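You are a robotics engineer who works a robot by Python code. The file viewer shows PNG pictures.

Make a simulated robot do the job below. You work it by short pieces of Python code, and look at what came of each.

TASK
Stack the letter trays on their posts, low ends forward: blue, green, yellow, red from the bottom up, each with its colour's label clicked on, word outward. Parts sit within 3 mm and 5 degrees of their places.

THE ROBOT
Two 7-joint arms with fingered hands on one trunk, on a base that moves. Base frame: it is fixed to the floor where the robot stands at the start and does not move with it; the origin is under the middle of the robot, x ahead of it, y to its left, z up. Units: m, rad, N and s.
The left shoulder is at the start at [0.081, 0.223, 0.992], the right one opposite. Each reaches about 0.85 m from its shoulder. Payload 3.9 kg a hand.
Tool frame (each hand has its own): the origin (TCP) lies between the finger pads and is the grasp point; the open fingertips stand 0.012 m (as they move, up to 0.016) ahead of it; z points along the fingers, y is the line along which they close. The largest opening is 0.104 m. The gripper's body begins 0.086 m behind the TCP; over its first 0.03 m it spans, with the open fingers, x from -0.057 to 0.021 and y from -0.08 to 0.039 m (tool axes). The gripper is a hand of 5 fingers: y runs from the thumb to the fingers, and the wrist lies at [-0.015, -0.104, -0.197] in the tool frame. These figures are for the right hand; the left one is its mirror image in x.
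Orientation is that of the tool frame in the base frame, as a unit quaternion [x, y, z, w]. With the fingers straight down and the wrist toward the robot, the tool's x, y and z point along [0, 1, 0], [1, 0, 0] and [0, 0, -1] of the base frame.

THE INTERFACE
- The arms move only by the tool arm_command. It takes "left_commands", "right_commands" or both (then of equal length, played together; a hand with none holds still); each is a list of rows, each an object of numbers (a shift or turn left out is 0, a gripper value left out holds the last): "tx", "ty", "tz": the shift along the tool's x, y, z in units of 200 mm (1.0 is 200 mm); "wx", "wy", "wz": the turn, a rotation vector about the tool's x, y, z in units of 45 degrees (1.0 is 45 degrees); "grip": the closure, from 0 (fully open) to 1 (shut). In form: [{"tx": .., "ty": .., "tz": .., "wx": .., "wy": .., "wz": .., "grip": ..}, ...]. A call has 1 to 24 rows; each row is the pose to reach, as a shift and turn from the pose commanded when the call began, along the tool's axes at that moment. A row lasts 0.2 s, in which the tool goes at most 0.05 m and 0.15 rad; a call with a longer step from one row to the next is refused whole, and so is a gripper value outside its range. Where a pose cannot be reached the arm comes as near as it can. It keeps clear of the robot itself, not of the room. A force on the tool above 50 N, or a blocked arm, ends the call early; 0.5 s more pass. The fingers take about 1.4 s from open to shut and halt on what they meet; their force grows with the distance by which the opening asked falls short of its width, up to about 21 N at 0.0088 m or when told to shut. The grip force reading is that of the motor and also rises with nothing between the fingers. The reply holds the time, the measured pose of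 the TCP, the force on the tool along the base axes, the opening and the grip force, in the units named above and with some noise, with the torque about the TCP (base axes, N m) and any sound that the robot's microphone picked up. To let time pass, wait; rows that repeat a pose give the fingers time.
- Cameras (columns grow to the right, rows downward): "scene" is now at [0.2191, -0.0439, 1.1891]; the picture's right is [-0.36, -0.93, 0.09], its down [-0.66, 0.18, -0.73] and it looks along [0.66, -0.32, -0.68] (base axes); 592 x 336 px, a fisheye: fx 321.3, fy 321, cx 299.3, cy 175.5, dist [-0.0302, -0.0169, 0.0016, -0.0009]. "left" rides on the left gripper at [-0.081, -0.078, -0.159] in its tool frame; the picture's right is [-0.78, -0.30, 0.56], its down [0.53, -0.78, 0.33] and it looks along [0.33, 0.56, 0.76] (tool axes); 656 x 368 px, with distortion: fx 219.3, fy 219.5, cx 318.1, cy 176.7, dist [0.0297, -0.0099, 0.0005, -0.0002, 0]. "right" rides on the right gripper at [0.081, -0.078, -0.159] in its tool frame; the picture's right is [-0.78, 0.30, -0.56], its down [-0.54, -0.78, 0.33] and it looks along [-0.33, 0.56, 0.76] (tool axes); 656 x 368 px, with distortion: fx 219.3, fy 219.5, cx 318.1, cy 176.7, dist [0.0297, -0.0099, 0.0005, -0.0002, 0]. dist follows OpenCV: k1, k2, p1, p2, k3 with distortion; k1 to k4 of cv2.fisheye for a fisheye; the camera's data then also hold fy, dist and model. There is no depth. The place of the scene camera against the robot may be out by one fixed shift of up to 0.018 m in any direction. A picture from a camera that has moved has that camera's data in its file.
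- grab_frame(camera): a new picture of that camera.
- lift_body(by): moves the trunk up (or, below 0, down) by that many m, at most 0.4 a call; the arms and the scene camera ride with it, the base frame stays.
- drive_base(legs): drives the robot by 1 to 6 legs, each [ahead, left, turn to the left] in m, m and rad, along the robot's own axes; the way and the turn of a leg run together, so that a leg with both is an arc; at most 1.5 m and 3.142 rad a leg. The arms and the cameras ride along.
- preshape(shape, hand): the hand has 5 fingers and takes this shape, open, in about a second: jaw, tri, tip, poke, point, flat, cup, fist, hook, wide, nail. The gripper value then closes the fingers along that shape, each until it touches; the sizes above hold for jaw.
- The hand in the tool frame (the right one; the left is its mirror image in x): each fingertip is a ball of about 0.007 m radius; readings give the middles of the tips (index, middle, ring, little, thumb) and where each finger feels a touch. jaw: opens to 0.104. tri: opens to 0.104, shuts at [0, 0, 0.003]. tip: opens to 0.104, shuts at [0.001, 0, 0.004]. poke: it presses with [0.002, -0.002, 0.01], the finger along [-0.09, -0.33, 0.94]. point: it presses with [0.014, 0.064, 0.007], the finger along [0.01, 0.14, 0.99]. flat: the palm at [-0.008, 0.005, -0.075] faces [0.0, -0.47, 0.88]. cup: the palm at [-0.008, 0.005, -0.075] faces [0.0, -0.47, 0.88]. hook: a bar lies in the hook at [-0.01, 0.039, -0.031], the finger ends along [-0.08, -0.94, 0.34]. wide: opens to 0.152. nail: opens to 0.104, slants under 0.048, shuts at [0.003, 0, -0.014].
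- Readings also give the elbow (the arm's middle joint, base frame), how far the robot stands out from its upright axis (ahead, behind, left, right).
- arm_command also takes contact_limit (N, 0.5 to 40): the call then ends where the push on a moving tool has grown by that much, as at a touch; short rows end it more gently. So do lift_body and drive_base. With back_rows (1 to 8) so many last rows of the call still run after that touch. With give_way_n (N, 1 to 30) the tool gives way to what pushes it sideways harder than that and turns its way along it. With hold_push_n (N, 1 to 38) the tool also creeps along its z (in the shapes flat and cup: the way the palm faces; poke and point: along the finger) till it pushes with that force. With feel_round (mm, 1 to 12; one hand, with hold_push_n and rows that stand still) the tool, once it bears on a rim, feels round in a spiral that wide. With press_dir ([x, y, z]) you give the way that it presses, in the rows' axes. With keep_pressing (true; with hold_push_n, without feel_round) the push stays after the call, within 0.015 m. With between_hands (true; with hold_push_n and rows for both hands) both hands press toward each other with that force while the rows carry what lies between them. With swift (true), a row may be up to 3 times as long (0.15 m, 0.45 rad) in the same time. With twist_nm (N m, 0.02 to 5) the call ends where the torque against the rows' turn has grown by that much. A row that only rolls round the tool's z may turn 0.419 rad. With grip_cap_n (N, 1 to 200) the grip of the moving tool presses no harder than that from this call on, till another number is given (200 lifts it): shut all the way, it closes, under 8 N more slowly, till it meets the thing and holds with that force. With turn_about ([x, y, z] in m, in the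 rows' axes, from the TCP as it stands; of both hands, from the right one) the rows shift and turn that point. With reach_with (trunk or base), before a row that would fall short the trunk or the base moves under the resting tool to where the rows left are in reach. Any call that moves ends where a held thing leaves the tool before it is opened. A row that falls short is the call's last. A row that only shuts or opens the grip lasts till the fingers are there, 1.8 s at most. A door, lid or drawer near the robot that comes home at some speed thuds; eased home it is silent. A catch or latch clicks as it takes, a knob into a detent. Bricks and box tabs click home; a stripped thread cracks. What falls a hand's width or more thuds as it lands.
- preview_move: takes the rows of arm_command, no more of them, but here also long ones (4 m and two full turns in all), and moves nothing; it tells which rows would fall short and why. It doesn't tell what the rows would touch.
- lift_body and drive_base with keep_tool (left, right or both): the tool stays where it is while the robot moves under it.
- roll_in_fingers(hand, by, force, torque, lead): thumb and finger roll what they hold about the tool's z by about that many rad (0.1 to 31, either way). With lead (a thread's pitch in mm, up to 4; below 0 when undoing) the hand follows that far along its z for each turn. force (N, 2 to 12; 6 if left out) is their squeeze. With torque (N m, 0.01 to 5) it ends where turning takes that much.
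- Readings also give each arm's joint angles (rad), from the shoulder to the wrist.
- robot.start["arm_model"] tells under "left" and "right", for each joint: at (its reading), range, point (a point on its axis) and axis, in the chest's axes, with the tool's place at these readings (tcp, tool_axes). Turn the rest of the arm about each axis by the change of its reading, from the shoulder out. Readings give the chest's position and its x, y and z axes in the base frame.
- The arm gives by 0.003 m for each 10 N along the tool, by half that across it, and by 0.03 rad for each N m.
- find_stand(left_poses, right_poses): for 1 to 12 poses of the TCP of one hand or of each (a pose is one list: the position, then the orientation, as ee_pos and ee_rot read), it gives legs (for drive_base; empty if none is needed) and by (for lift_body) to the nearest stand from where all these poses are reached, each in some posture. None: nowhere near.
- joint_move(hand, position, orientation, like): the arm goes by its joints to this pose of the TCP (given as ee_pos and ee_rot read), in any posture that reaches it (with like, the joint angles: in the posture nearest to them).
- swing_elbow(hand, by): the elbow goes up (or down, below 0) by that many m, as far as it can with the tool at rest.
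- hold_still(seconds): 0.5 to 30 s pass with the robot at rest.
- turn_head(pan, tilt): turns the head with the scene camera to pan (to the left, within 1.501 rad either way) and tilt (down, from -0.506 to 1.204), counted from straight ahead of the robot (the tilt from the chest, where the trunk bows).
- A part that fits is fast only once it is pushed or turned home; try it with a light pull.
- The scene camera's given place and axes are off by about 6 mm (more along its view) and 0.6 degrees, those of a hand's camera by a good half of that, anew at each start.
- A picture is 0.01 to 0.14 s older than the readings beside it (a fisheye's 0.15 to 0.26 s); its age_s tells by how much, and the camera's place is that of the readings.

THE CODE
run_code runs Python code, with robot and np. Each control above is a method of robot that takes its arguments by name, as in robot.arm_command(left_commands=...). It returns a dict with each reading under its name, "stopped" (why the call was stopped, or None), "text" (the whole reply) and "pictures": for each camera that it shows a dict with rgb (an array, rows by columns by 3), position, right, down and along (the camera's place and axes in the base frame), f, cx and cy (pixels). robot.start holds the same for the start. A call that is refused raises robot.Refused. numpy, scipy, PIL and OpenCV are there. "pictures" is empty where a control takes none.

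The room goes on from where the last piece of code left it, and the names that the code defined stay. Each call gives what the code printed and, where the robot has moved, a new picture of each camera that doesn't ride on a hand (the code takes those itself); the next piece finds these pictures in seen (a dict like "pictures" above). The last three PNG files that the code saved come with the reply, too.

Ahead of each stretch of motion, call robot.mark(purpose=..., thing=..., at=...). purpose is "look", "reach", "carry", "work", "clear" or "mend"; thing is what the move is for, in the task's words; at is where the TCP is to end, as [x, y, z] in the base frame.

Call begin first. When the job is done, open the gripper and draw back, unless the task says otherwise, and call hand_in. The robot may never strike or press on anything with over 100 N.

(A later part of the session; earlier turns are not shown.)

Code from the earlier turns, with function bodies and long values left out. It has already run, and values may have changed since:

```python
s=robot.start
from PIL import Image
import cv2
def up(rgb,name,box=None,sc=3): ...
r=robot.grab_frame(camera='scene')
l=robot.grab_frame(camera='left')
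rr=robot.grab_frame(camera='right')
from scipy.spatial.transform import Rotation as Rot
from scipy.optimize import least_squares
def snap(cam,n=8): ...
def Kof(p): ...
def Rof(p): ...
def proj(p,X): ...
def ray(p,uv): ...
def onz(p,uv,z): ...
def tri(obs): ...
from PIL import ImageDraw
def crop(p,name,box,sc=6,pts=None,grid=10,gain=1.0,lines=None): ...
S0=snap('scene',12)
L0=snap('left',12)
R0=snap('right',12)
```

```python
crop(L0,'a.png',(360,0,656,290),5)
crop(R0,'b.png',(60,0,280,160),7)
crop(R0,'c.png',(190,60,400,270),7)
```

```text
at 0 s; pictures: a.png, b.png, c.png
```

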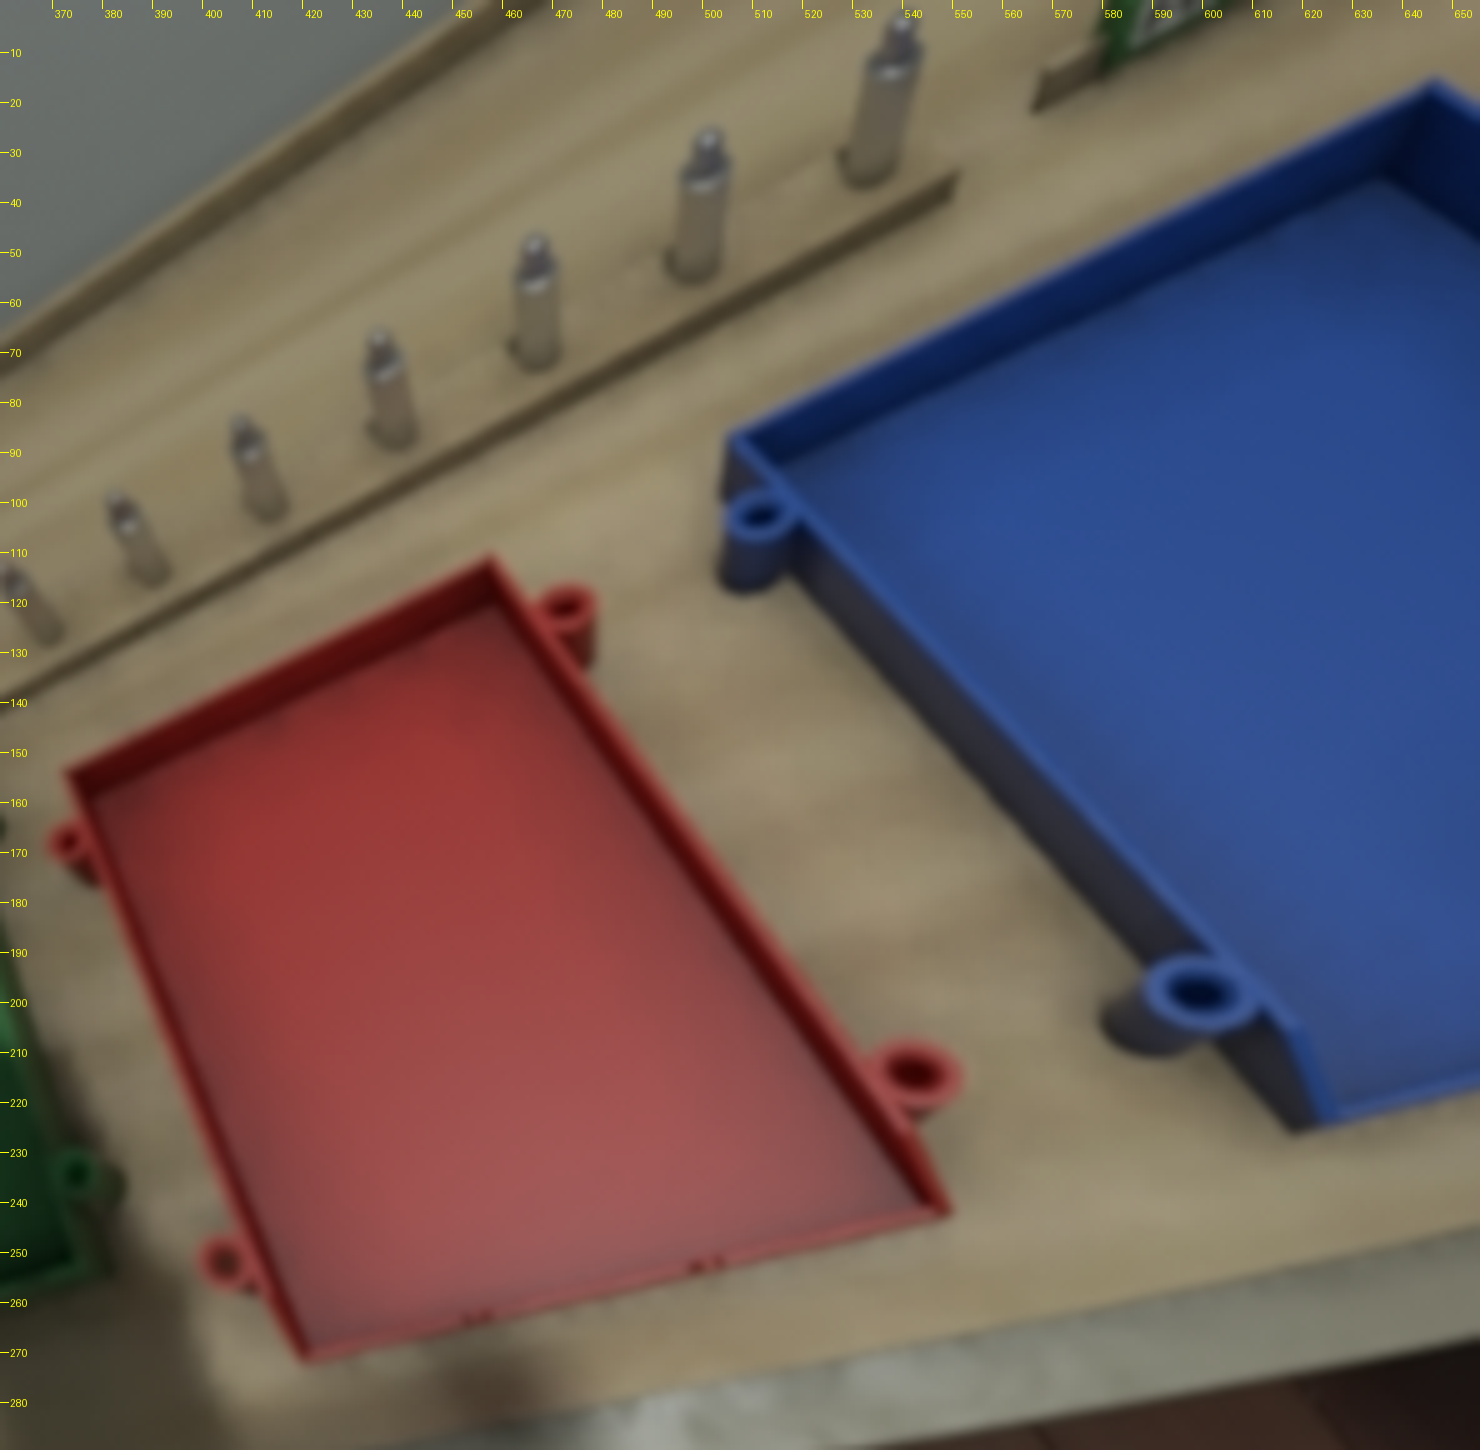

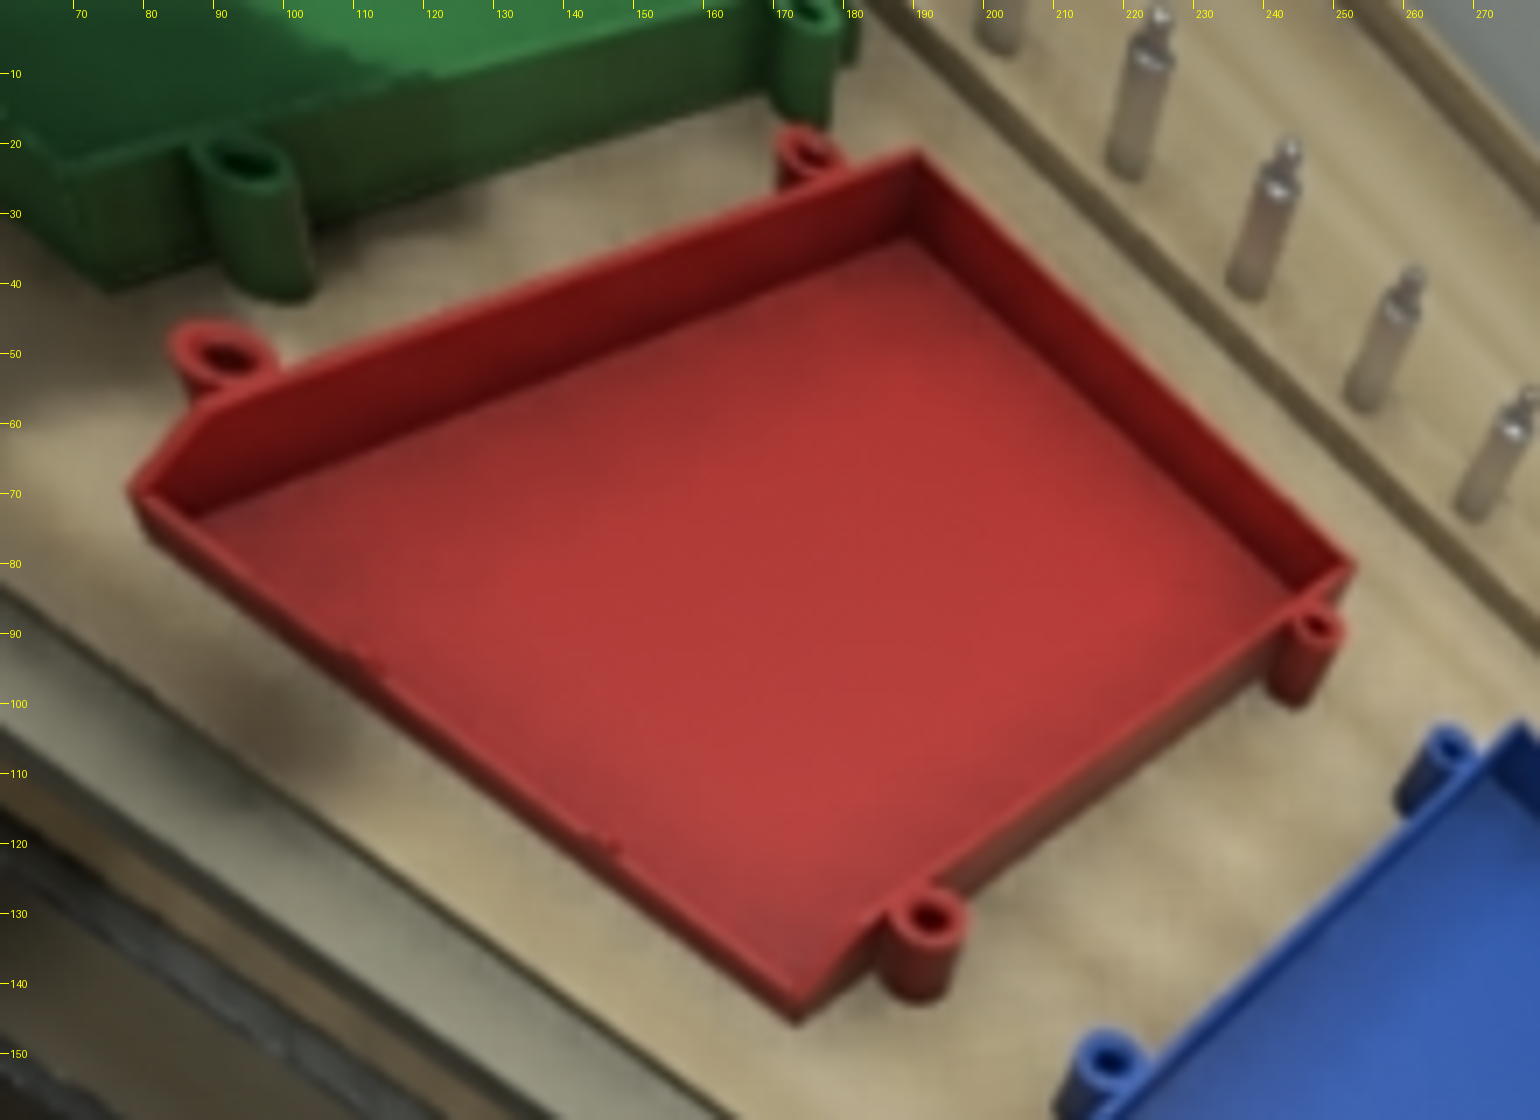

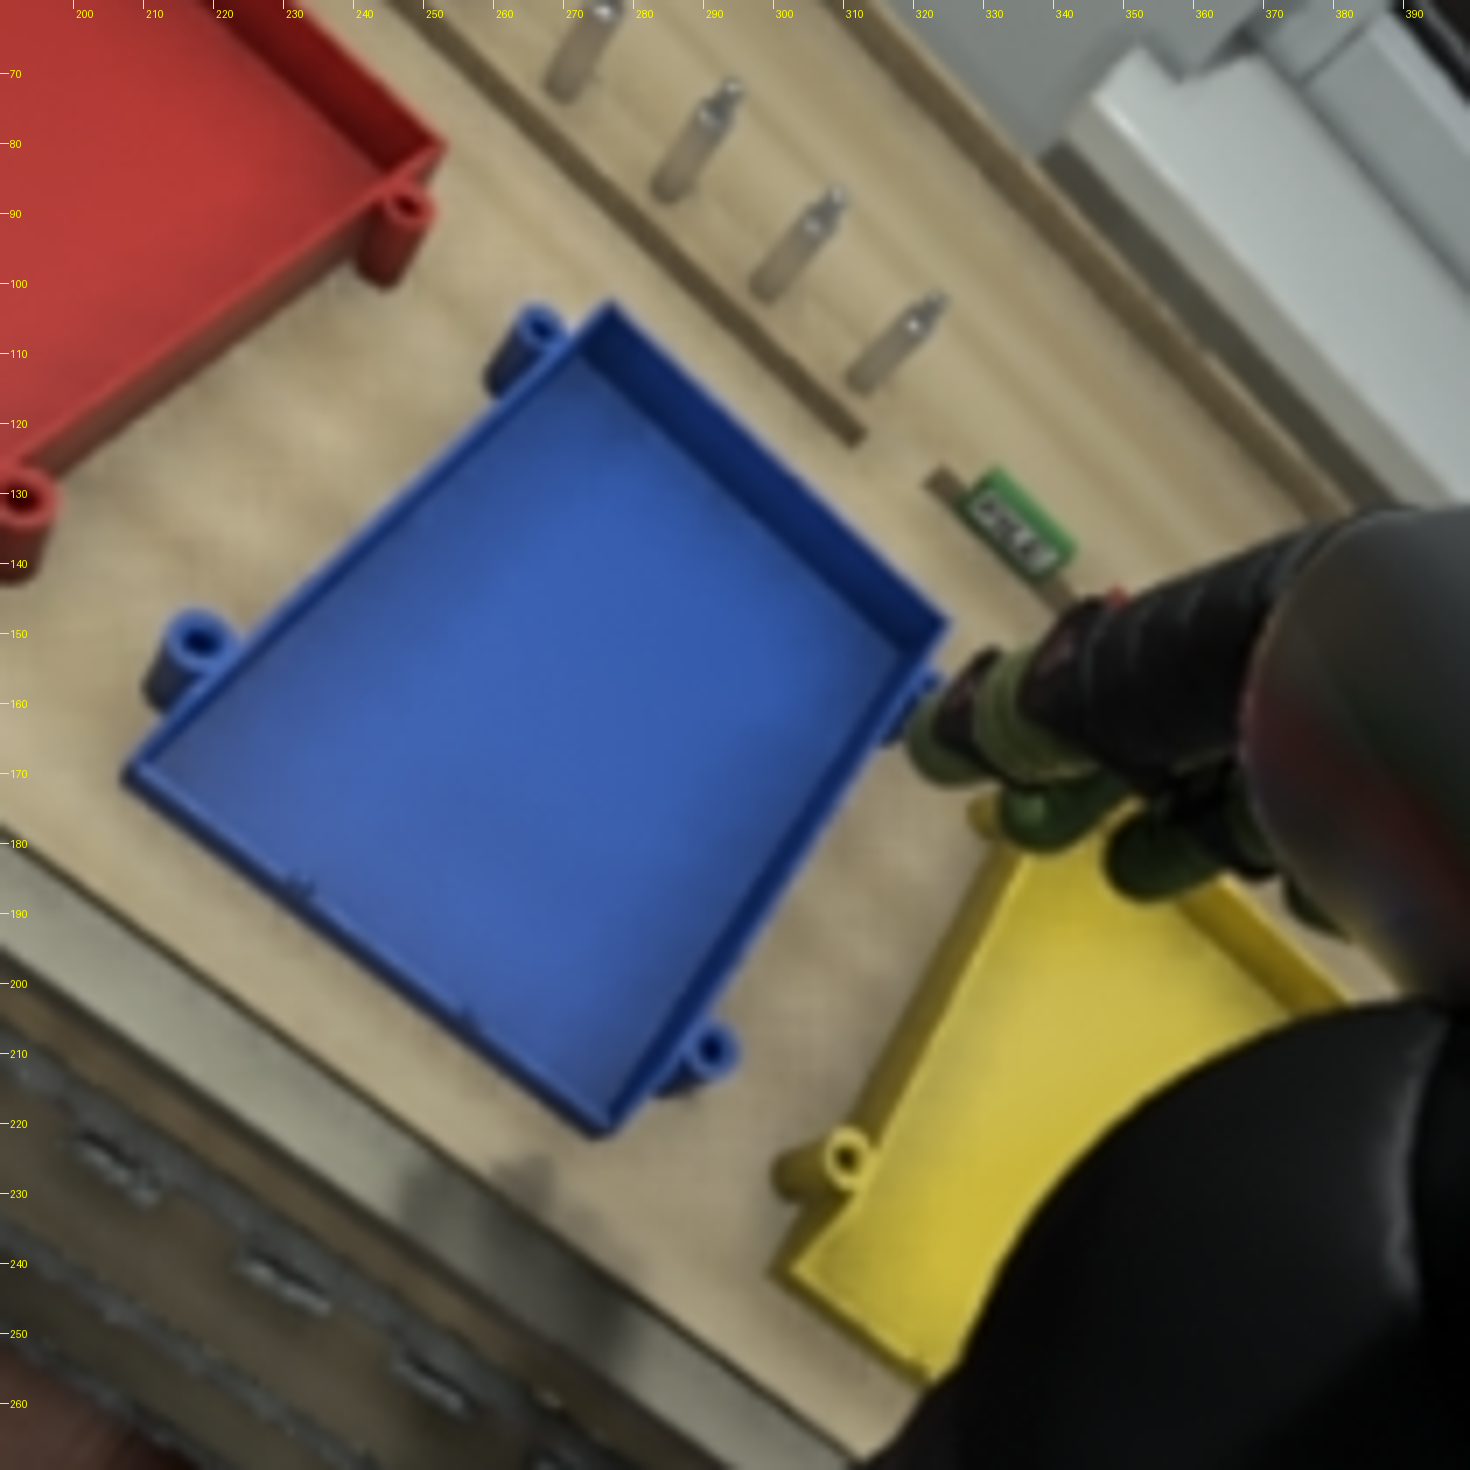

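```python
obs={
'gBR':[(S0,(203.0,125.4))],'gFR':[(S0,(203.9,193.4)),(L0,(374.9,234.3)),(R0,(94.2,22.8))],'gFL':[(S0,(88.9,203.9))],'gBL':[(S0,(110.5,135.4))],
'rBL':[(S0,(225.75,137.25)),(L0,(373.1,167.9)),(R0,(175.5,21.8))],
'rFL':[(S0,(233.9,213.9)),(L0,(404.5,252.1)),(R0,(91.8,50.4))],
'rFR':[(S0,(361.4,198.75)),(L0,(542.3,214.3)),(R0,(192.4,130.5))],
'rBR':[(S0,(327.25,130.75)),(L0,(472.7,120.9)),(R0,(247.6,88.9))],
'bBL':[(S0,(355.5,128.6)),(L0,(511.5,102.7)),(R0,(266.5,106.5))],
'bFL':[(S0,(394.1,194.1)),(L0,(599.5,198.1)),(R0,(217.9,151.2))],
'bFR':[(S0,(476.9,182.25)),(R0,(291.1,209.5))],'bBR':[(S0,(432.25,127.25))],
'yFL':[(S0,(495.25,178.75)),(R0,(310.4,224.9))],'yBL':[(S0,(451.1,125.4))],'yFR':[(S0,(541,171))],'yBR':[(S0,(501.1,126.5))],
'p12':[(S0,(378,82.5)),(L0,(540,3)),(R0,(323.3,102))],
'p11':[(S0,(357,82.3)),(L0,(501.3,26.7)),(R0,(309.2,87.5))],
'p10':[(S0,(334.8,82.3)),(L0,(466.7,48)),(R0,(294.2,72))],
'p7':[(S0,(259.8,84)),(L0,(383,99)),(R0,(243.7,20.8))],
}
for k,o in obs.items():
    if len(o)>1:
        print(k,*tri(o)); 
        if len(o)>2: print('    LR',*tri(o[1:]))
```

```text
gFR [ 0.5261 -0.0597  0.8644] [array([5.2, 4. ]), array([-4. ,  1.6]), array([ 3. , -1.9])]
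    LR [ 0.5216 -0.0649  0.8663] [array([-0.7,  2.6]), array([3.9, 0.7])]
rBL [ 0.6444 -0.1153  0.8639] [array([4.8, 3.6]), array([-3.7,  1.1]), array([ 1.3, -2.1])]
    LR [ 0.6366 -0.1212  0.868 ] [array([-0.3,  1.7]), array([ 1.9, -0.1])]
rFL [ 0.4801 -0.0918  0.8635] [array([5.4, 4.2]), array([-4.1,  1.6]), array([ 3.4, -2.3])]
    LR [ 0.4763 -0.0957  0.8636] [array([-0.8,  2.9]), array([4.1, 0.5])]
rFR [ 0.4556 -0.2702  0.8623] [array([5.5, 4.5]), array([-5.7,  0.9]), array([ 2.3, -3.6])]
    LR [ 0.4515 -0.2733  0.8597] [array([-0.6,  3. ]), array([ 2.4, -0.4])]
rBR [ 0.6207 -0.2934  0.8615] [array([5.2, 3.8]), array([-5.1,  1.1]), array([ 1. , -2.7])]
    LR [ 0.6144 -0.2971  0.8626] [array([-0.3,  1.8]), array([ 1.2, -0.4])]
bBL [ 0.6122 -0.3471  0.8629] [array([4.9, 4.2]), array([-5. ,  0.8]), array([ 0.9, -3.1])]
    LR [ 0.6078 -0.3508  0.8605] [array([-0.3,  1.8]), array([ 1.1, -0.4])]
bFL [ 0.448  -0.3245  0.8621] [array([5.2, 4.7]), array([-6.,  1.]), array([ 2.3, -4. ])]
    LR [ 0.4439 -0.3278  0.8579] [array([-0.7,  3.4]), array([ 2.3, -0.5])]
bFR [ 0.426  -0.5068  0.8554] [array([2.9, 4.7]), array([ 1.7, -4.6])]
yFL [ 0.4187 -0.5621  0.8557] [array([3. , 4.7]), array([ 1.6, -4.9])]
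p12 [ 0.7125 -0.4545  0.8996] [array([4.9, 4.1]), array([-6. ,  0.7]), array([ 0.4, -3. ])]
    LR [ 0.7068 -0.4585  0.8976] [array([-0.2,  1.2]), array([ 0.5, -0.3])]
p11 [ 0.7195 -0.4045  0.8994] [array([4.9, 3.9]), array([-5.5,  0.6]), array([ 0.3, -2.8])]
    LR [ 0.713  -0.4081  0.8986] [array([-0.1,  0.9]), array([ 0.4, -0.2])]
p10 [ 0.7252 -0.3539  0.9004] [array([4.8, 3.7]), array([-5. ,  0.5]), array([ 0.3, -2.5])]
    LR [ 0.7177 -0.3573  0.901 ] [array([-0.1,  0.8]), array([ 0.4, -0.2])]
p7 [ 0.7449 -0.2029  0.9014] [array([5.1, 3.6]), array([-4.4,  1. ]), array([ 0.6, -2.3])]
    LR [ 0.7325 -0.2085  0.9067] [array([-0. ,  1.2]), array([ 0.9, -0.3])]
at 0 s; pictures: none, as the robot has not moved
```

```python
CAL={'left':np.zeros(6),'right':np.zeros(6),'scene':np.zeros(6)}
def cal(p,C=None):
    C=CAL if C is None else C
    q=dict(p); R=Rof(p); c=C[p['cam']]
    q['position']=p['position']+R@c[:3]; R2=R@Rot.from_rotvec(c[3:6]).as_matrix()
    q['right'],q['down'],q['along']=R2.T
    return q
def Rz(a): return np.array([[np.cos(a),-np.sin(a),0],[np.sin(a),np.cos(a),0],[0,0,1]])
gn=['sx','sy','hs','wy','xf','xb','hw','hf','zt']
g0=[.083,.09,.033,.082,-.11,.11,.03,.013,.83]
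def tp(g,n):
    sx,sy,hs,wy,xf,xb,hw,hf,zt=g
    return {'BL':(sx,sy,hs),'BR':(sx,-sy,hs),'FL':(-sx,sy,hs),'FR':(-sx,-sy,hs),
    'blt':(xb,wy,hw),'brt':(xb,-wy,hw),'blb':(xb,wy,0),'brb':(xb,-wy,0),'flt':(xf,wy,hf),'frt':(xf,-wy,hf),'flb':(xf,wy,0),'frb':(xf,-wy,0)}[n]
O=[]
for k,o in obs.items():
    if k[0]=='p': continue
    n=k[1:]
    if k[0]=='g': n={'BR':'FL','BL':'FR','FR':'BL','FL':'BR'}[n]
    for p,uv in o: O.append((k[0],n,p,uv,1.))
for t,n,p,uv in [('r','blt',S0,(229.1,126.4)),('r','brt',S0,(318.9,120.4)),('r','flt',S0,(243,239.75)),('r','flb',S0,(243.25,247)),('r','frt',S0,(362,223.25)),('r','frb',S0,(359.9,230.4)),
 ('r','blt',L0,(372.3,153.9)),('r','brt',L0,(457.9,110.1)),('r','frt',L0,(550.1,242.3)),('r','flt',L0,(419.9,272.3)),
 ('r','blt',R0,(190.6,20.4)),('r','brt',R0,(253.4,80.2)),('r','flt',R0,(77.5,69.5)),('r','flb',R0,(80.6,76.2)),('r','frb',R0,(173.4,146.2)),
 ('b','flb',S0,(400.9,223.5)),('b','frb',S0,(475.5,207.3)),('b','blt',S0,(353,118.8)),('b','brt',S0,(423,117.6)),('b','blt',L0,(504.5,86.3)),('b','brt',L0,(646.3,14.7)),('b','flb',L0,(618,226)),
 ('b','blt',R0,(276.8,102.2)),('b','brt',R0,(325.2,148.4)),('b','frb',R0,(274.5,222.3)),
 ('g','brb',S0,(96.2,234.2)),('g','blb',S0,(202,226)),('g','brt',S0,(88.7,219.8)),('g','blb',R0,(74.7,41.4)),
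 ('y','flb',S0,(499,202.3)),('y','flb',R0,(299,241))]:
    O.append((t,n,p,uv,.5))
T0={'g':[.61,.02,np.pi-.12],'r':[.55,-.19,-.13],'b':[.52,-.43,-.13],'y':[.49,-.66,-.13]}
pk=[k for k in obs if k[0]=='p']
def unpack(x):
    C={'left':x[0:6],'right':x[6:12],'scene':x[12:18]}; g=x[18:27]; T={t:x[27+3*i:30+3*i] for i,t in enumerate('grby')}
    return C,g,T,x[39:].reshape(-1,3)
def res(x):
    C,g,T,P=unpack(x); r=[]
    cp={p['cam']:cal(p,C) for p in (S0,L0,R0)}
    for t,n,p,uv,w in O:
        X=Rz(T[t][2])@np.array(tp(g,n))+[T[t][0],T[t][1],g[8]]
        r+=list((proj(cp[p['cam']],X)[0]-uv)*w/.3)
    for k,X in zip(pk,P):
        for p,uv in obs[k]: r+=list((proj(cp[p['cam']],X)[0]-uv)/.7)
    for c in('left','right'): r+=list(C[c][:3]/.0025)+list(C[c][3:]/.005)
    r+=list(C['scene'][:3]/.01)+list(C['scene'][3:]/.009)
    return np.array(r)
x0=np.r_[np.zeros(18),g0,np.concatenate([T0[t] for t in 'grby']),np.concatenate([tri(obs[k])[0] for k in pk])]
so=least_squares(res,x0,x_scale=.01)
C,g,T,P=unpack(so.x); print(C);print(dict(zip(gn,g.round(4))));print(T);print(P); print(np.sqrt(np.mean(so.fun**2)))
cov=np.linalg.inv(so.jac.T@so.jac); print(np.sqrt(np.diag(cov))[:39])
CAL={k:v.copy() for k,v in C.items()}
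```

```text
{'left': array([-0.003 ,  0.0023, -0.0028,  0.0023, -0.0007, -0.0001]), 'right': array([ 0.0013, -0.0001,  0.0046,  0.0003,  0.0071, -0.0031]), 'scene': array([ 0.0061,  0.009 , -0.0025, -0.0049,  0.0116,  0.0049])}
{'sx': np.float64(0.0848), 'sy': np.float64(0.0916), 'hs': np.float64(0.0325), 'wy': np.float64(0.0841), 'xf': np.float64(-0.1172), 'xb': np.float64(0.1171), 'hw': np.float64(0.0331), 'hf': np.float64(0.0164), 'zt': np.float64(0.8221)}
{'g': array([0.625 , 0.0165, 2.9937]), 'r': array([ 0.5506, -0.1973, -0.1447]), 'b': array([ 0.5162, -0.4336, -0.1442]), 'y': array([ 0.482 , -0.6709, -0.1493])}
[[ 0.712  -0.4628  0.895 ]
 [ 0.7197 -0.4124  0.8943]
 [ 0.7261 -0.3613  0.8947]
 [ 0.7483 -0.2086  0.8945]]
0.5997271388295445
[0.0022 0.0019 0.0021 0.0032 0.0034 0.003  0.002  0.0023 0.0019 0.0029 0.0027 0.0028 0.0032 0.0031 0.0022 0.0021 0.0027 0.0024 0.0012 0.0013 0.0007 0.0012
 0.0017 0.0017 0.0009 0.0009 0.0064 0.005  0.0045 0.004  0.004  0.0022 0.0034 0.0036 0.0032 0.0035 0.0035 0.0062 0.0047]
at 0 s; pictures: none, as the robot has not moved
```

```python
st=robot.start
def tool(r,h): return np.array(r[h+'_ee_pos']),Rot.from_quat(r[h+'_ee_rot']).as_matrix()
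def tips(r,h):
    p,R=tool(r,h); return p+np.array(r[h+'_fingertips'])@R.T
def ballring(p,X,rad):
    d=X-p['position'];d/=np.linalg.norm(d);a=np.cross(d,[0.1,0.2,1]);a/=np.linalg.norm(a);b=np.cross(d,a)
    t=np.linspace(0,2*np.pi,25)
    return proj(p,X+rad*(np.outer(np.cos(t),a)+np.outer(np.sin(t),b)))
ims=[]
for P_,h,boxes in((L0,'left',[(255,135,335,205),(310,260,390,330)]),(R0,'right',[(305,135,385,205),(255,265,335,335)])):
    q=cal(P_)
    for b in boxes: ims.append(crop(P_,None,b,9,lines=[ballring(q,X,.007) for X in tips(st,h)],gain=1.6))
def mont(ims,name,cols=2):
    w=max(i.width for i in ims);h=max(i.height for i in ims);rows=(len(ims)+cols-1)//cols
    M=Image.new('RGB',(w*cols,h*rows))
    for k,i in enumerate(ims): M.paste(i,((k%cols)*w,(k//cols)*h))
    M.save(name)
mont(ims,'a.png')
q=cal(S0)
mont([crop(S0,None,(160,0,260,70),8,lines=[ballring(q,X,.007) for X in tips(st,'left')],gain=1.6),crop(S0,None,(500,20,592,90),8,lines=[ballring(q,X,.007) for X in tips(st,'right')],gain=1.6)],'b.png')
# top-down view
def ortho(p,z,name,xr=(.2,.95),yr=(.3,-.85),res=.0008):
    xs=np.arange(xr[1],xr[0],-res);ys=np.arange(yr[0],yr[1],-res)
    X,Y=np.meshgrid(xs,ys,indexing='ij');uv=proj(p,np.stack([X.ravel(),Y.ravel(),np.full(X.size,z)],1)).astype(np.float32)
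    im=Image.fromarray(cv2.remap(p['rgb'],uv[:,0].reshape(X.shape),uv[:,1].reshape(X.shape),cv2.INTER_CUBIC));d=ImageDraw.Draw(im)
    for x in np.arange(np.ceil(xr[0]*10)/10,xr[1],.1): r=(xr[1]-x)/res;d.line([0,r,15,r],fill='yellow');d.text((17,r-5),'%.1f'%x,fill='yellow')
    for y in np.arange(np.ceil(yr[1]*10)/10,yr[0],.1): c=(yr[0]-y)/res;d.line([c,0,c,15],fill='yellow');d.text((c+2,15),'%.1f'%y,fill='yellow')
    im.save(name)
ortho(q,.823,'c.png')
print(onz(cal(R0),[(92,270),(88,250),(70,235)],0.15),onz(cal(L0),[(485,335),(440,358),(540,352)],0.15))
print(onz(cal(R0),[(92,270),(88,250),(70,235)],0.25),onz(cal(L0),[(485,335),(440,358),(540,352)],0.25))
```

```text
[[ 0.181  -0.1947  0.15  ]
 [ 0.2295 -0.1447  0.15  ]
 [ 0.2512 -0.0739  0.15  ]] [[ 0.2495 -0.0674  0.15  ]
 [ 0.2224  0.1135  0.15  ]
 [ 0.1754 -0.1834  0.15  ]]
[[ 0.1855 -0.2098  0.25  ]
 [ 0.2297 -0.1643  0.25  ]
 [ 0.2494 -0.0998  0.25  ]] [[ 0.2645 -0.077   0.25  ]
 [ 0.2398  0.0876  0.25  ]
 [ 0.1971 -0.1825  0.25  ]]
at 0 s; pictures: a.png, b.png, c.png
```

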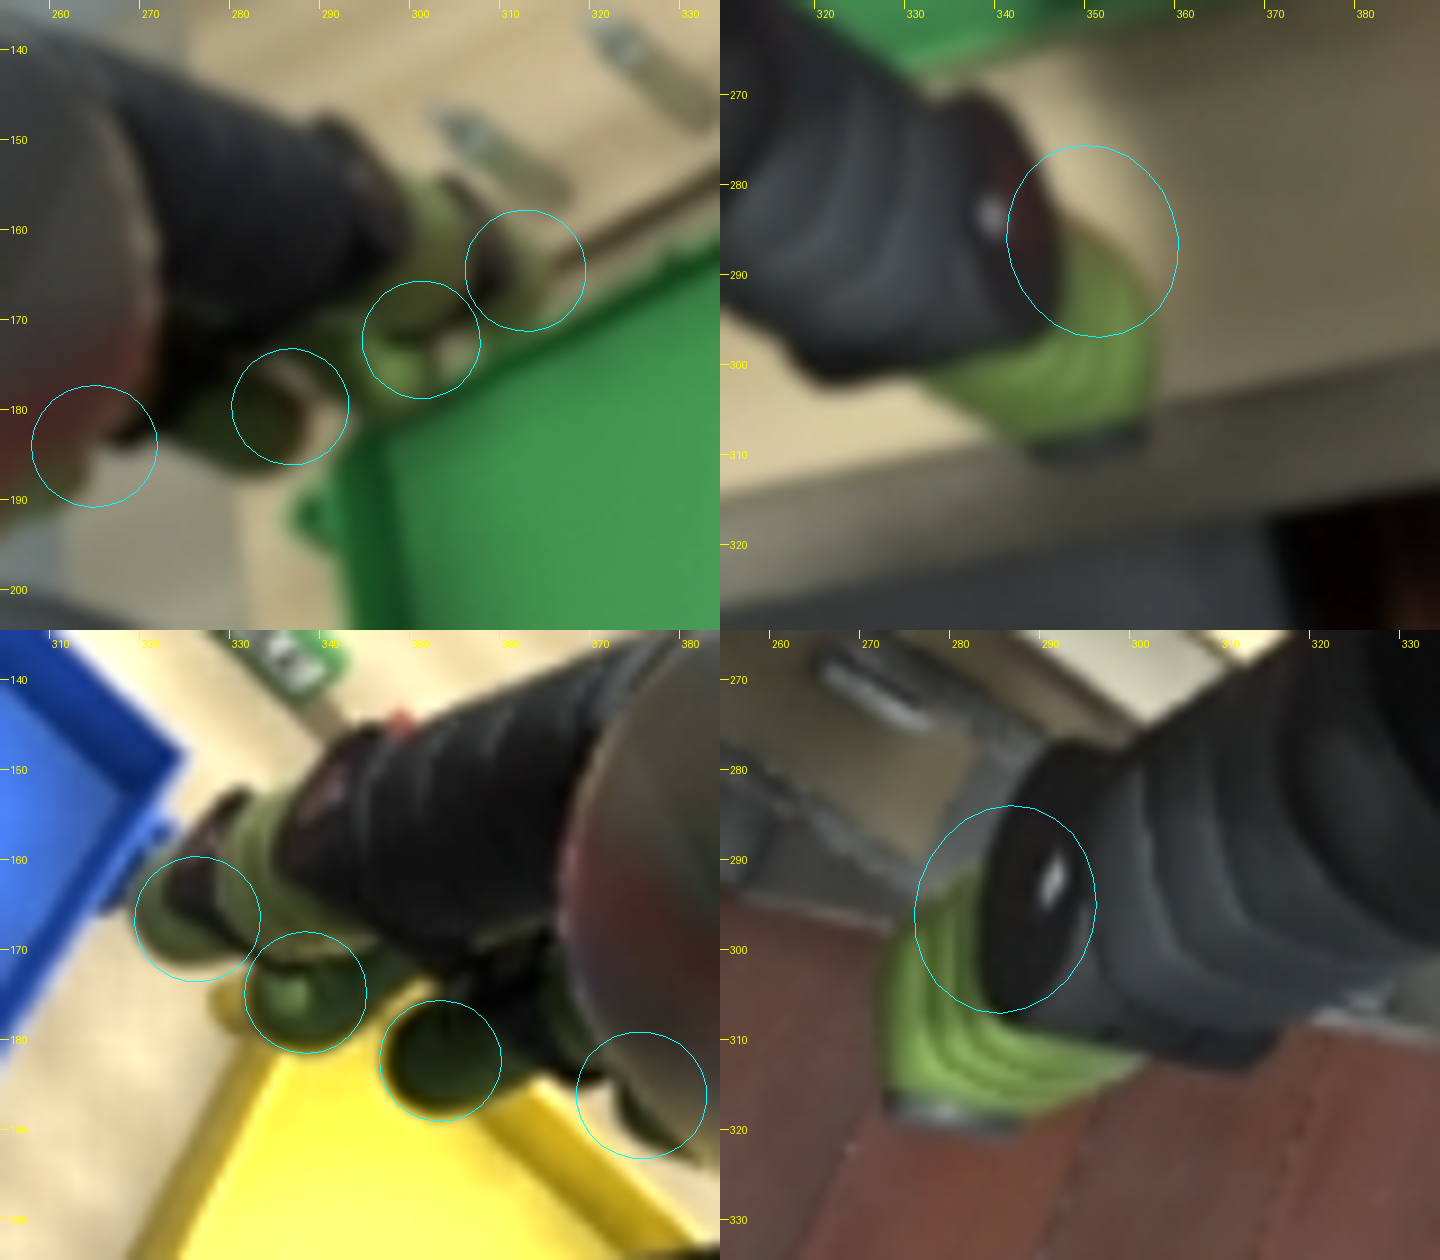

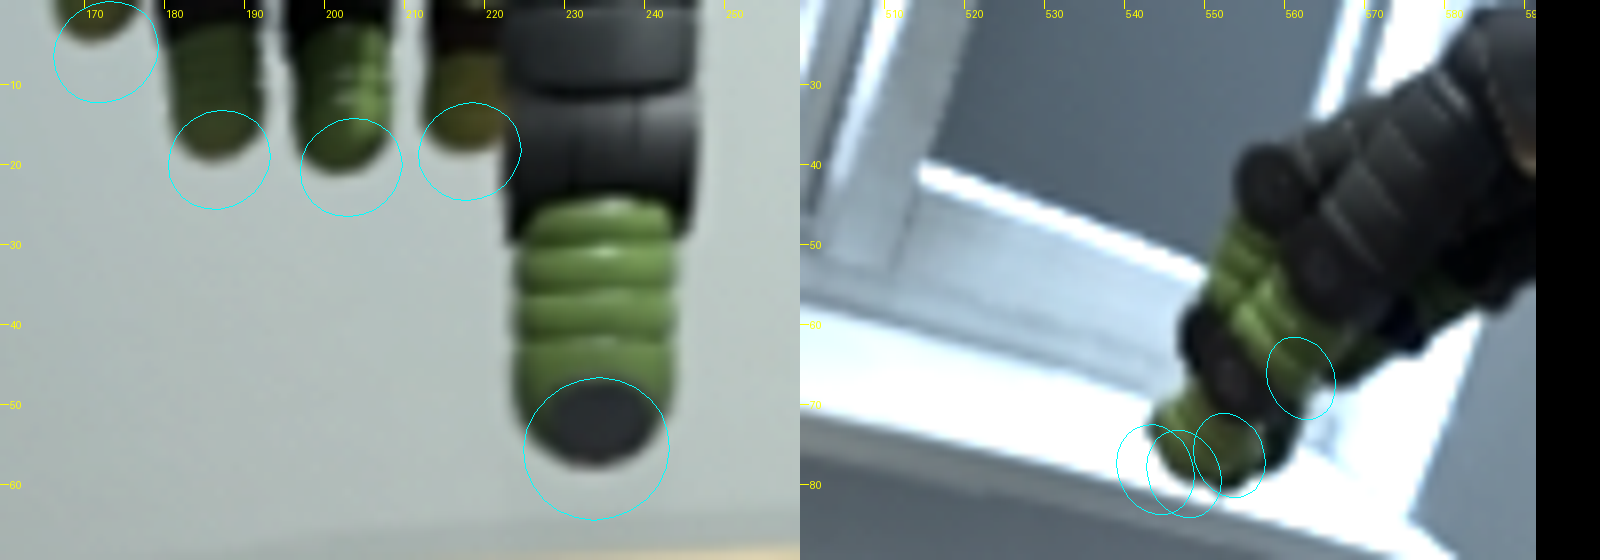

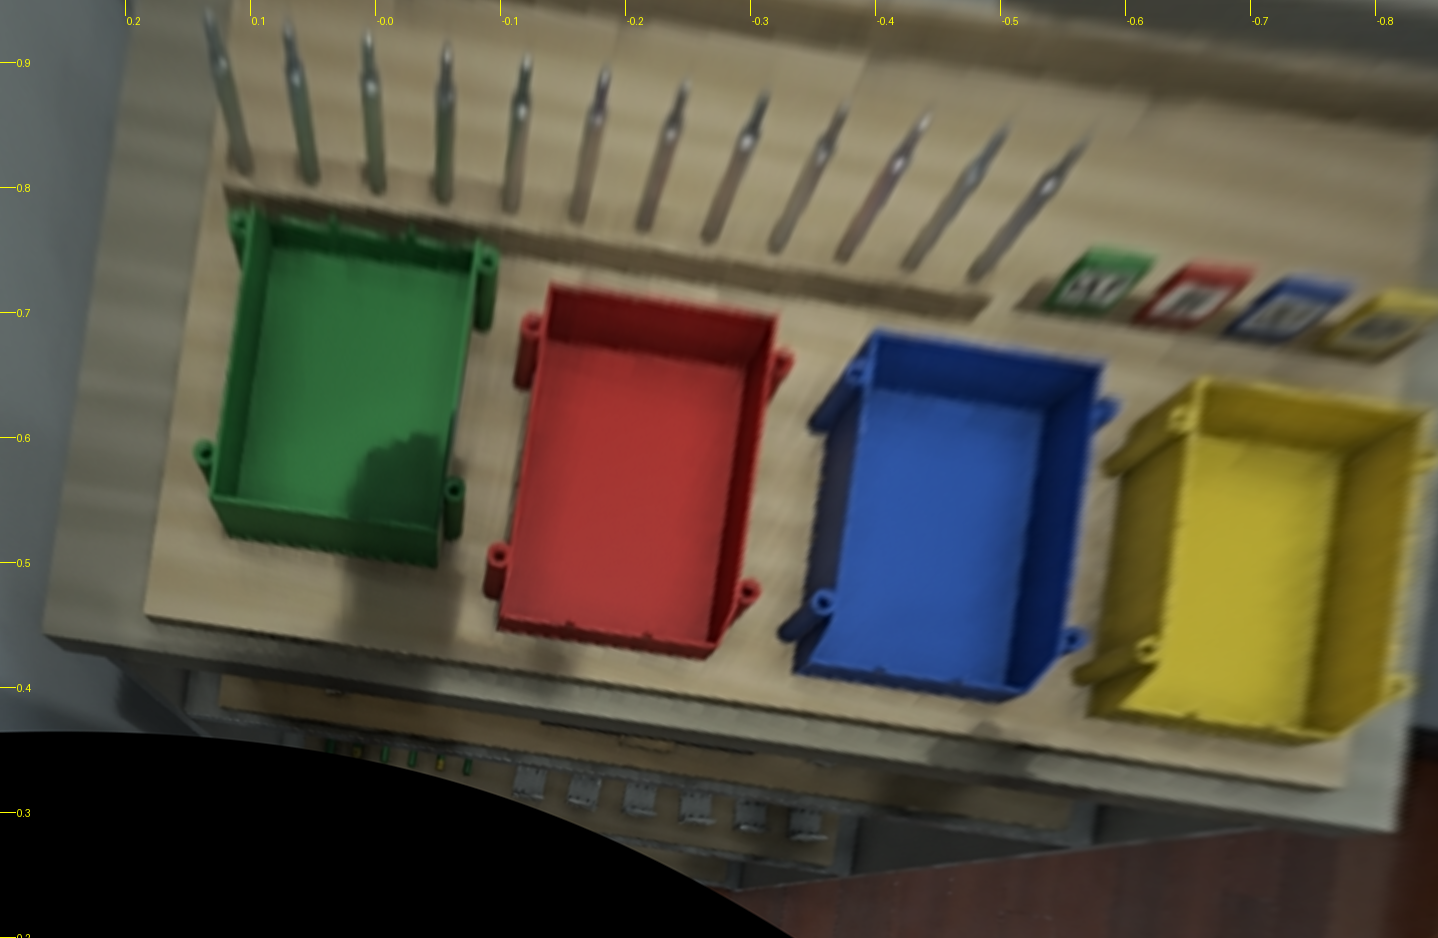

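```python
import time
TA=-0.1445
def W(X,Y,z): return Rz(TA)@np.array([X,Y,z])
def Tt(p): return Rz(-TA)@np.array(p)
RD=np.array([[0,1,0],[1,0,0],[0,0,-1.]]).T
def ori(psi=0,pitch=0,roll=0,base=TA):
    # psi: yaw of tool y vs table X (deg); pitch>0: fingers lean toward +y tool ; roll about tool y
    return Rz(base+np.radians(psi))@RD@Rot.from_euler('xy',[-np.radians(pitch),np.radians(roll)]).as_matrix()
def pose(p,R): return [float(v) for v in list(p)+list(Rot.from_matrix(R).as_quat())]
def show(r): print(r['text'] if isinstance(r,dict) else r)
Lp=[pose(W(.771,.21,.875),ori(-10)),pose(W(.771,-.05,.875),ori(-10)),pose(W(.488,-.263,.9),ori(-30)),pose(W(.488,-.263,1.07),ori(-30)),pose(W(.616,.106,.83),ori(90)),pose(W(.573,-.355,.95),ori(-90)),pose(W(.573,-.355,1.1),ori(-90))]
Rp=[pose(W(.771,-.355,.875),ori(10)),pose(W(.771,-.1,.875),ori(30)),pose(W(.77,-.62,.84),ori(0)),pose(W(.456,-.355,.85),ori(0)),pose(W(.488,-.447,1.07),ori(30)),pose(W(.573,-.594,.83),ori(90))]
r=robot.find_stand(left_poses=Lp,right_poses=Rp);print(r)
r=robot.find_stand(left_poses=Lp);print(r)
r=robot.find_stand(right_poses=Rp);print(r)
r=robot.find_stand(right_poses=[Rp[0]]+Rp[2:]);print(r)
```

```text
{'stopped': None, 'text': 'legs: None\nby: None', 'legs': None, 'by': None, 'pictures': {}}
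{'stopped': None, 'text': 'legs: [[0.075, -0.225, 0.0], [0.0, 0.0, -0.524]]\nby: 0.0', 'legs': [[0.075, -0.225, 0.0], [0.0, 0.0, -0.524]], 'by': 0.0, 'pictures': {}}
{'stopped': None, 'text': 'legs: [[0.075, -0.075, 0.0]]\nby: -0.1', 'legs': [[0.075, -0.075, 0.0]], 'by': -0.1, 'pictures': {}}
{'stopped': None, 'text': 'legs: [[0.075, -0.375, 0.0]]\nby: 0.1', 'legs': [[0.075, -0.375, 0.0]], 'by': 0.1, 'pictures': {}}
at 0 s; pictures: scene
```

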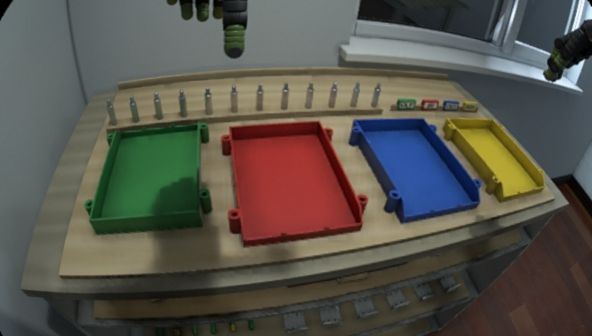

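```python
AM=robot.start['arm_model']
def fk(h,q):
    m=AM[h];R=np.eye(3);t=np.zeros(3);pts=[];ax=[]
    for i in range(7):
        p=np.array(m['point'][i]);a=np.array(m['axis'][i]);a=a/np.linalg.norm(a)
        pts.append(R@p+t);ax.append(R@a)
        Ri=Rot.from_rotvec(a*(q[i]-m['at'][i])).as_matrix()
        t=t+R@(p-Ri@p);R=R@Ri
    T=np.array(m['tool_axes']).T
    return R@np.array(m['tcp'])+t,R@T,np.array(pts),np.array(ax)
def chest(r): return np.array(r['chest position']),np.array(r['chest axes']).T
cp0,cR0=chest(st)
for h in('left','right'):
    p,R,pts,ax=fk(h,st[h+'_joint angles']);print(cp0+cR0@p,st[h+'_ee_pos'],(cR0@R).round(2),cp0+pts@cR0.T)
def row(p0,R0,p,R,grip=None):
    t=R0.T@(np.array(p)-p0)/.2; w=Rot.from_matrix(R0.T@R).as_rotvec()/(np.pi/4)
    d=dict(tx=float(t[0]),ty=float(t[1]),tz=float(t[2]),wx=float(w[0]),wy=float(w[1]),wz=float(w[2]))
    if grip is not None:d['grip']=float(np.clip(grip,0,1))
    return d
NOW=st
def preview(h,poses,r=None):
    p0,R0=tool(r or NOW,h)
    return robot.preview_move(**{h+'_commands':[row(p0,R0,p,R) for p,R in poses]})
def rel(X,Y,z,bx=.06,by=-.30,dz=0): return np.array([X-bx,Y-by,z-dz])
def o0(*a,**k): return ori(*a,base=0,**k)
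r=preview('left',[(rel(.6,-.1,1.0),o0(45)),(rel(.616,.106,.92),o0(90)),(rel(.616,.106,.83),o0(90)),(rel(.6,.1,.95),o0(90)),(rel(.6,0,1.0),o0(30)),(rel(.58,-.2,1.0),o0(-30)),(rel(.573,-.355,1.0),o0(-90)),(rel(.573,-.355,.91),o0(-90))]);print(r)
```

```text
[ 0.4941 -0.0912  1.0957] [0.4954, -0.0936, 1.0931] [[-0.  1. -0.]
 [ 1.  0. -0.]
 [-0. -0. -1.]] [[ 0.0805  0.153   0.9935]
 [ 0.0805  0.2225  0.9934]
 [ 0.1706  0.2146  1.0318]
 [ 0.3757  0.1791  1.1301]
 [ 0.3932  0.0994  1.1858]
 [ 0.3898 -0.0761  1.2931]
 [ 0.4229 -0.0761  1.2491]]
[ 0.3039 -0.4403  1.1105] [0.3055, -0.4431, 1.1079] [[-0.  1. -0.]
 [ 1.  0. -0.]
 [-0. -0. -1.]] [[ 0.0806 -0.1541  0.9934]
 [ 0.0805 -0.2236  0.9934]
 [ 0.0373 -0.3027  1.0325]
 [-0.0487 -0.4887  1.1372]
 [ 0.0279 -0.4887  1.1997]
 [ 0.1995 -0.4551  1.3078]
 [ 0.2326 -0.4551  1.2639]]
{'stopped': None, 'text': 'every row is in reach\nleft fingertips at the last pose, as now bent (base frame): [[0.506, -0.112, 0.909], [0.523, -0.113, 0.908], [0.54, -0.114, 0.912], [0.555, -0.111, 0.931], [0.512, 0.005, 0.91]]', 'every row is in reach': '', 'left fingertips at the last pose, as now bent (base frame)': [[0.506, -0.112, 0.909], [0.523, -0.113, 0.908], [0.54, -0.114, 0.912], [0.555, -0.111, 0.931], [0.512, 0.005, 0.91]], 'pictures': {}}
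at 0 s; pictures: scene
```

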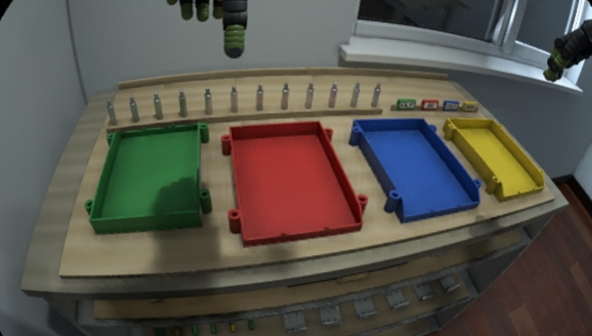

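```python
def pv(h,L,**k):
    r=preview(h,[(rel(*p,**k),o0(*o)) for p,o in L]); print(h,k,r['text'].split('left fingertips')[0].split('right fingertips')[0])
for k in (dict(bx=.06,by=-.30,dz=0),dict(bx=.08,by=-.30,dz=0.1)):
    pv('right',[((.55,-.6,1.0),(0,)),((.77,-.56,.9),(0,)),((.77,-.56,.835),(0,)),((.77,-.56,.9),(0,)),((.456,-.355,.9),(0,)),((.456,-.355,.845),(0,)),((.456,-.355,.9),(0,)),((.77,-.62,.835),(0,)),((.456,-.594,.845),(0,))],**k)
    pv('right',[((.55,-.6,1.0),(0,)),((.771,-.355,.875),(15,)),((.658,-.447,.9),(15,)),((.771,-.304,.875),(20,)),((.488,-.447,.9),(20,)),((.771,-.253,.875),(25,)),((.771,-.2,.875),(25,)),((.771,-.15,.875),(30,)),((.771,-.1,.875),(30,)),((.488,-.447,1.07),(30,))],**k)
    pv('left',[((.771,.21,.95),(0,)),((.771,.21,.875),(20,)),((.658,-.263,.9),(-15,)),((.771,.16,.875),(0,)),((.488,-.263,.9),(-20,)),((.771,-.05,.875),(0,)),((.771,-.2,.875),(-20,)),((.488,-.263,1.07),(-30,))],**k)
```

```text
right {'bx': 0.06, 'by': -0.3, 'dz': 0} right hand would fall short: row 5, 6, 7 (row 5: joint 2 at its end (1 is at the shoulder); short by 0.029 m and 0.0 rad; the last pose is in reach with the trunk moved by 0.05 m; with reach_with the robot looks for a place from which the rows are in reach)

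right {'bx': 0.06, 'by': -0.3, 'dz': 0} right hand would fall short: row 2, 3, 4, 5, 6, 7, 8, 9, 10 (row 2: joint 2 at its end (1 is at the shoulder); short by 0.099 m and 0.087 rad; another posture of the arm reaches the last pose; with reach_with the robot looks for a place from which the rows are in reach)

left {'bx': 0.06, 'by': -0.3, 'dz': 0} every row is in reach

right {'bx': 0.08, 'by': -0.3, 'dz': 0.1} right hand would fall short: row 5, 6, 7, 9 (row 5: joint 1, 2 at its end (1 is at the shoulder); short by 0.037 m and 0.0 rad; the last pose is in reach with the trunk moved by 0.05 m; with reach_with the robot looks for a place from which the rows are in reach)

right {'bx': 0.08, 'by': -0.3, 'dz': 0.1} right hand would fall short: row 2, 3, 4, 5, 6, 7, 8, 9, 10 (row 2: joint 1, 2 at its end (1 is at the shoulder); short by 0.079 m and 0.052 rad; another posture of the arm reaches the last pose; with reach_with the robot looks for a place from which the rows are in reach)

left {'bx': 0.08, 'by': -0.3, 'dz': 0.1} every row is in reach
at 0 s; pictures: scene
```

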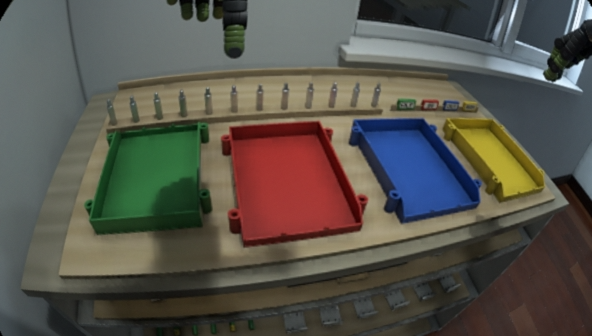

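```python
import re
for z in (.875,1.05,1.2):
  for x in (.70,.74,.77,.79,.81,.83,.86,.9):
    r=preview('left',[(np.array([x,.207,z]),o0(0))]); t=r['text'].split('left fingertips')[0]
    print(z,x,t[:260].replace('\n',' '))
```

```text
0.875 0.7 every row is in reach 
0.875 0.74 every row is in reach 
0.875 0.77 every row is in reach 
0.875 0.79 every row is in reach 
0.875 0.81 every row is in reach 
0.875 0.83 left hand would fall short: row 1 (row 1: the arm is stretched; short by 0.026 m and 0.0 rad; the last pose is in reach with the trunk moved by -0.1 m; with reach_with the robot looks for a place from which the rows are in reach) 
0.875 0.86 left hand would fall short: row 1 (row 1: the arm is stretched; short by 0.075 m and 0.0 rad; no clear posture reaches the last pose from here; it does with the base 0.1 m ahead and 0.0 to the left; with reach_with the robot looks for a place from which the ro
0.875 0.9 left hand would fall short: row 1 (row 1: the arm is stretched; short by 0.136 m and 0.0 rad; no clear posture reaches the last pose from here; it does with the base 0.2 m ahead and 0.0 to the left; with reach_with the robot looks for a place from which the ro
1.05 0.7 every row is in reach 
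1.05 0.74 every row is in reach 
1.05 0.77 left hand would fall short: row 1 (row 1: the arm is stretched; short by 0.007 m and 0.0 rad; no clear posture reaches the last pose from here; it does with the base 0.1 m ahead and 0.0 to the left; it does with the tool turned by [0.0, -0.262, 0.0] rad about 
1.05 0.79 left hand would fall short: row 1 (row 1: the arm is stretched; short by 0.038 m and 0.0 rad; no clear posture reaches the last pose from here; it does with the base 0.1 m ahead and 0.0 to the left; it does with the tool turned by [0.367, -0.367, 0.0] rad abou
1.05 0.81 left hand would fall short: row 1 (row 1: the arm is stretched; short by 0.071 m and 0.0 rad; no clear posture reaches the last pose from here; it does with the base 0.1 m ahead and 0.0 to the left; it does with the tool turned by [0.0, -0.524, 0.0] rad about 
1.05 0.83 left hand would fall short: row 1 (row 1: the arm is stretched; short by 0.099 m and 0.0 rad; no clear posture reaches the last pose from here; it does with the base 0.2 m ahead and 0.0 to the left; it does with the tool turned by [0.0, -0.524, 0.0] rad about 
1.05 0.86 left hand would fall short: row 1 (row 1: the arm is stretched; short by 0.142 m and 0.0 rad; no clear posture reaches the last pose from here; it does with the base 0.2 m ahead and 0.0 to the left; with reach_with the robot looks for a place from which the ro
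1.05 0.9 left hand would fall short: row 1 (row 1: the arm is stretched; short by 0.195 m and 0.0 rad; no clear posture reaches the last pose from here; it does with the base 0.2 m ahead and 0.0 to the left; with reach_with the robot looks for a place from which the ro
1.2 0.7 left hand would fall short: row 1 (row 1: joint 4 at its end (1 is at the shoulder); short by 0.037 m and 0.0 rad; the last pose is in reach with the trunk moved by 0.1 m; with reach_with the robot looks for a place from which the rows are in reach) 
1.2 0.74 left hand would fall short: row 1 (row 1: the arm is stretched; short by 0.09 m and 0.0 rad; no clear posture reaches the last pose from here; it does with the base 0.1 m ahead and 0.0 to the left and the trunk moved by 0.15; it does with the tool turned by [0
1.2 0.77 left hand would fall short: row 1 (row 1: the arm is stretched; short by 0.127 m and 0.0 rad; no clear posture reaches the last pose from here; it does with the base 0.2 m ahead and 0.0 to the left; with reach_with the robot looks for a place from which the ro
1.2 0.79 left hand would fall short: row 1 (row 1: the arm is stretched; short by 0.151 m and 0.0 rad; no clear posture reaches the last pose from here; it does with the base 0.2 m ahead and 0.0 to the left; with reach_with the robot looks for a place from which the ro
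1.2 0.81 left hand would fall short: row 1 (row 1: the arm is stretched; short by 0.175 m and 0.0 rad; no clear posture reaches the last pose from here; it does with the base 0.2 m ahead and 0.0 to the left; with reach_with the robot looks for a place from which the ro
1.2 0.83 left hand would fall short: row 1 (row 1: the arm is stretched; short by 0.197 m and 0.0 rad; no clear posture reaches the last pose from here; it does with the base 0.2 m ahead and 0.0 to the left and the trunk moved by 0.15; with reach_with the robot looks f
1.2 0.86 left hand would fall short: row 1 (row 1: joint 4 at its end (1 is at the shoulder); short by 0.229 m and 0.0 rad; no clear posture reaches the last pose from here; it does with the base 0.2 m ahead and 0.0 to the left and the trunk moved by 0.15; with reach_w
1.2 0.9 left hand would fall short: row 1 (row 1: the arm is stretched; short by 0.271 m and 0.0 rad; no clear posture reaches the last pose from here; it does with the base 0.3 m ahead and 0.0 to the left; with reach_with the robot looks for a place from which the ro
at 0 s; pictures: scene
```

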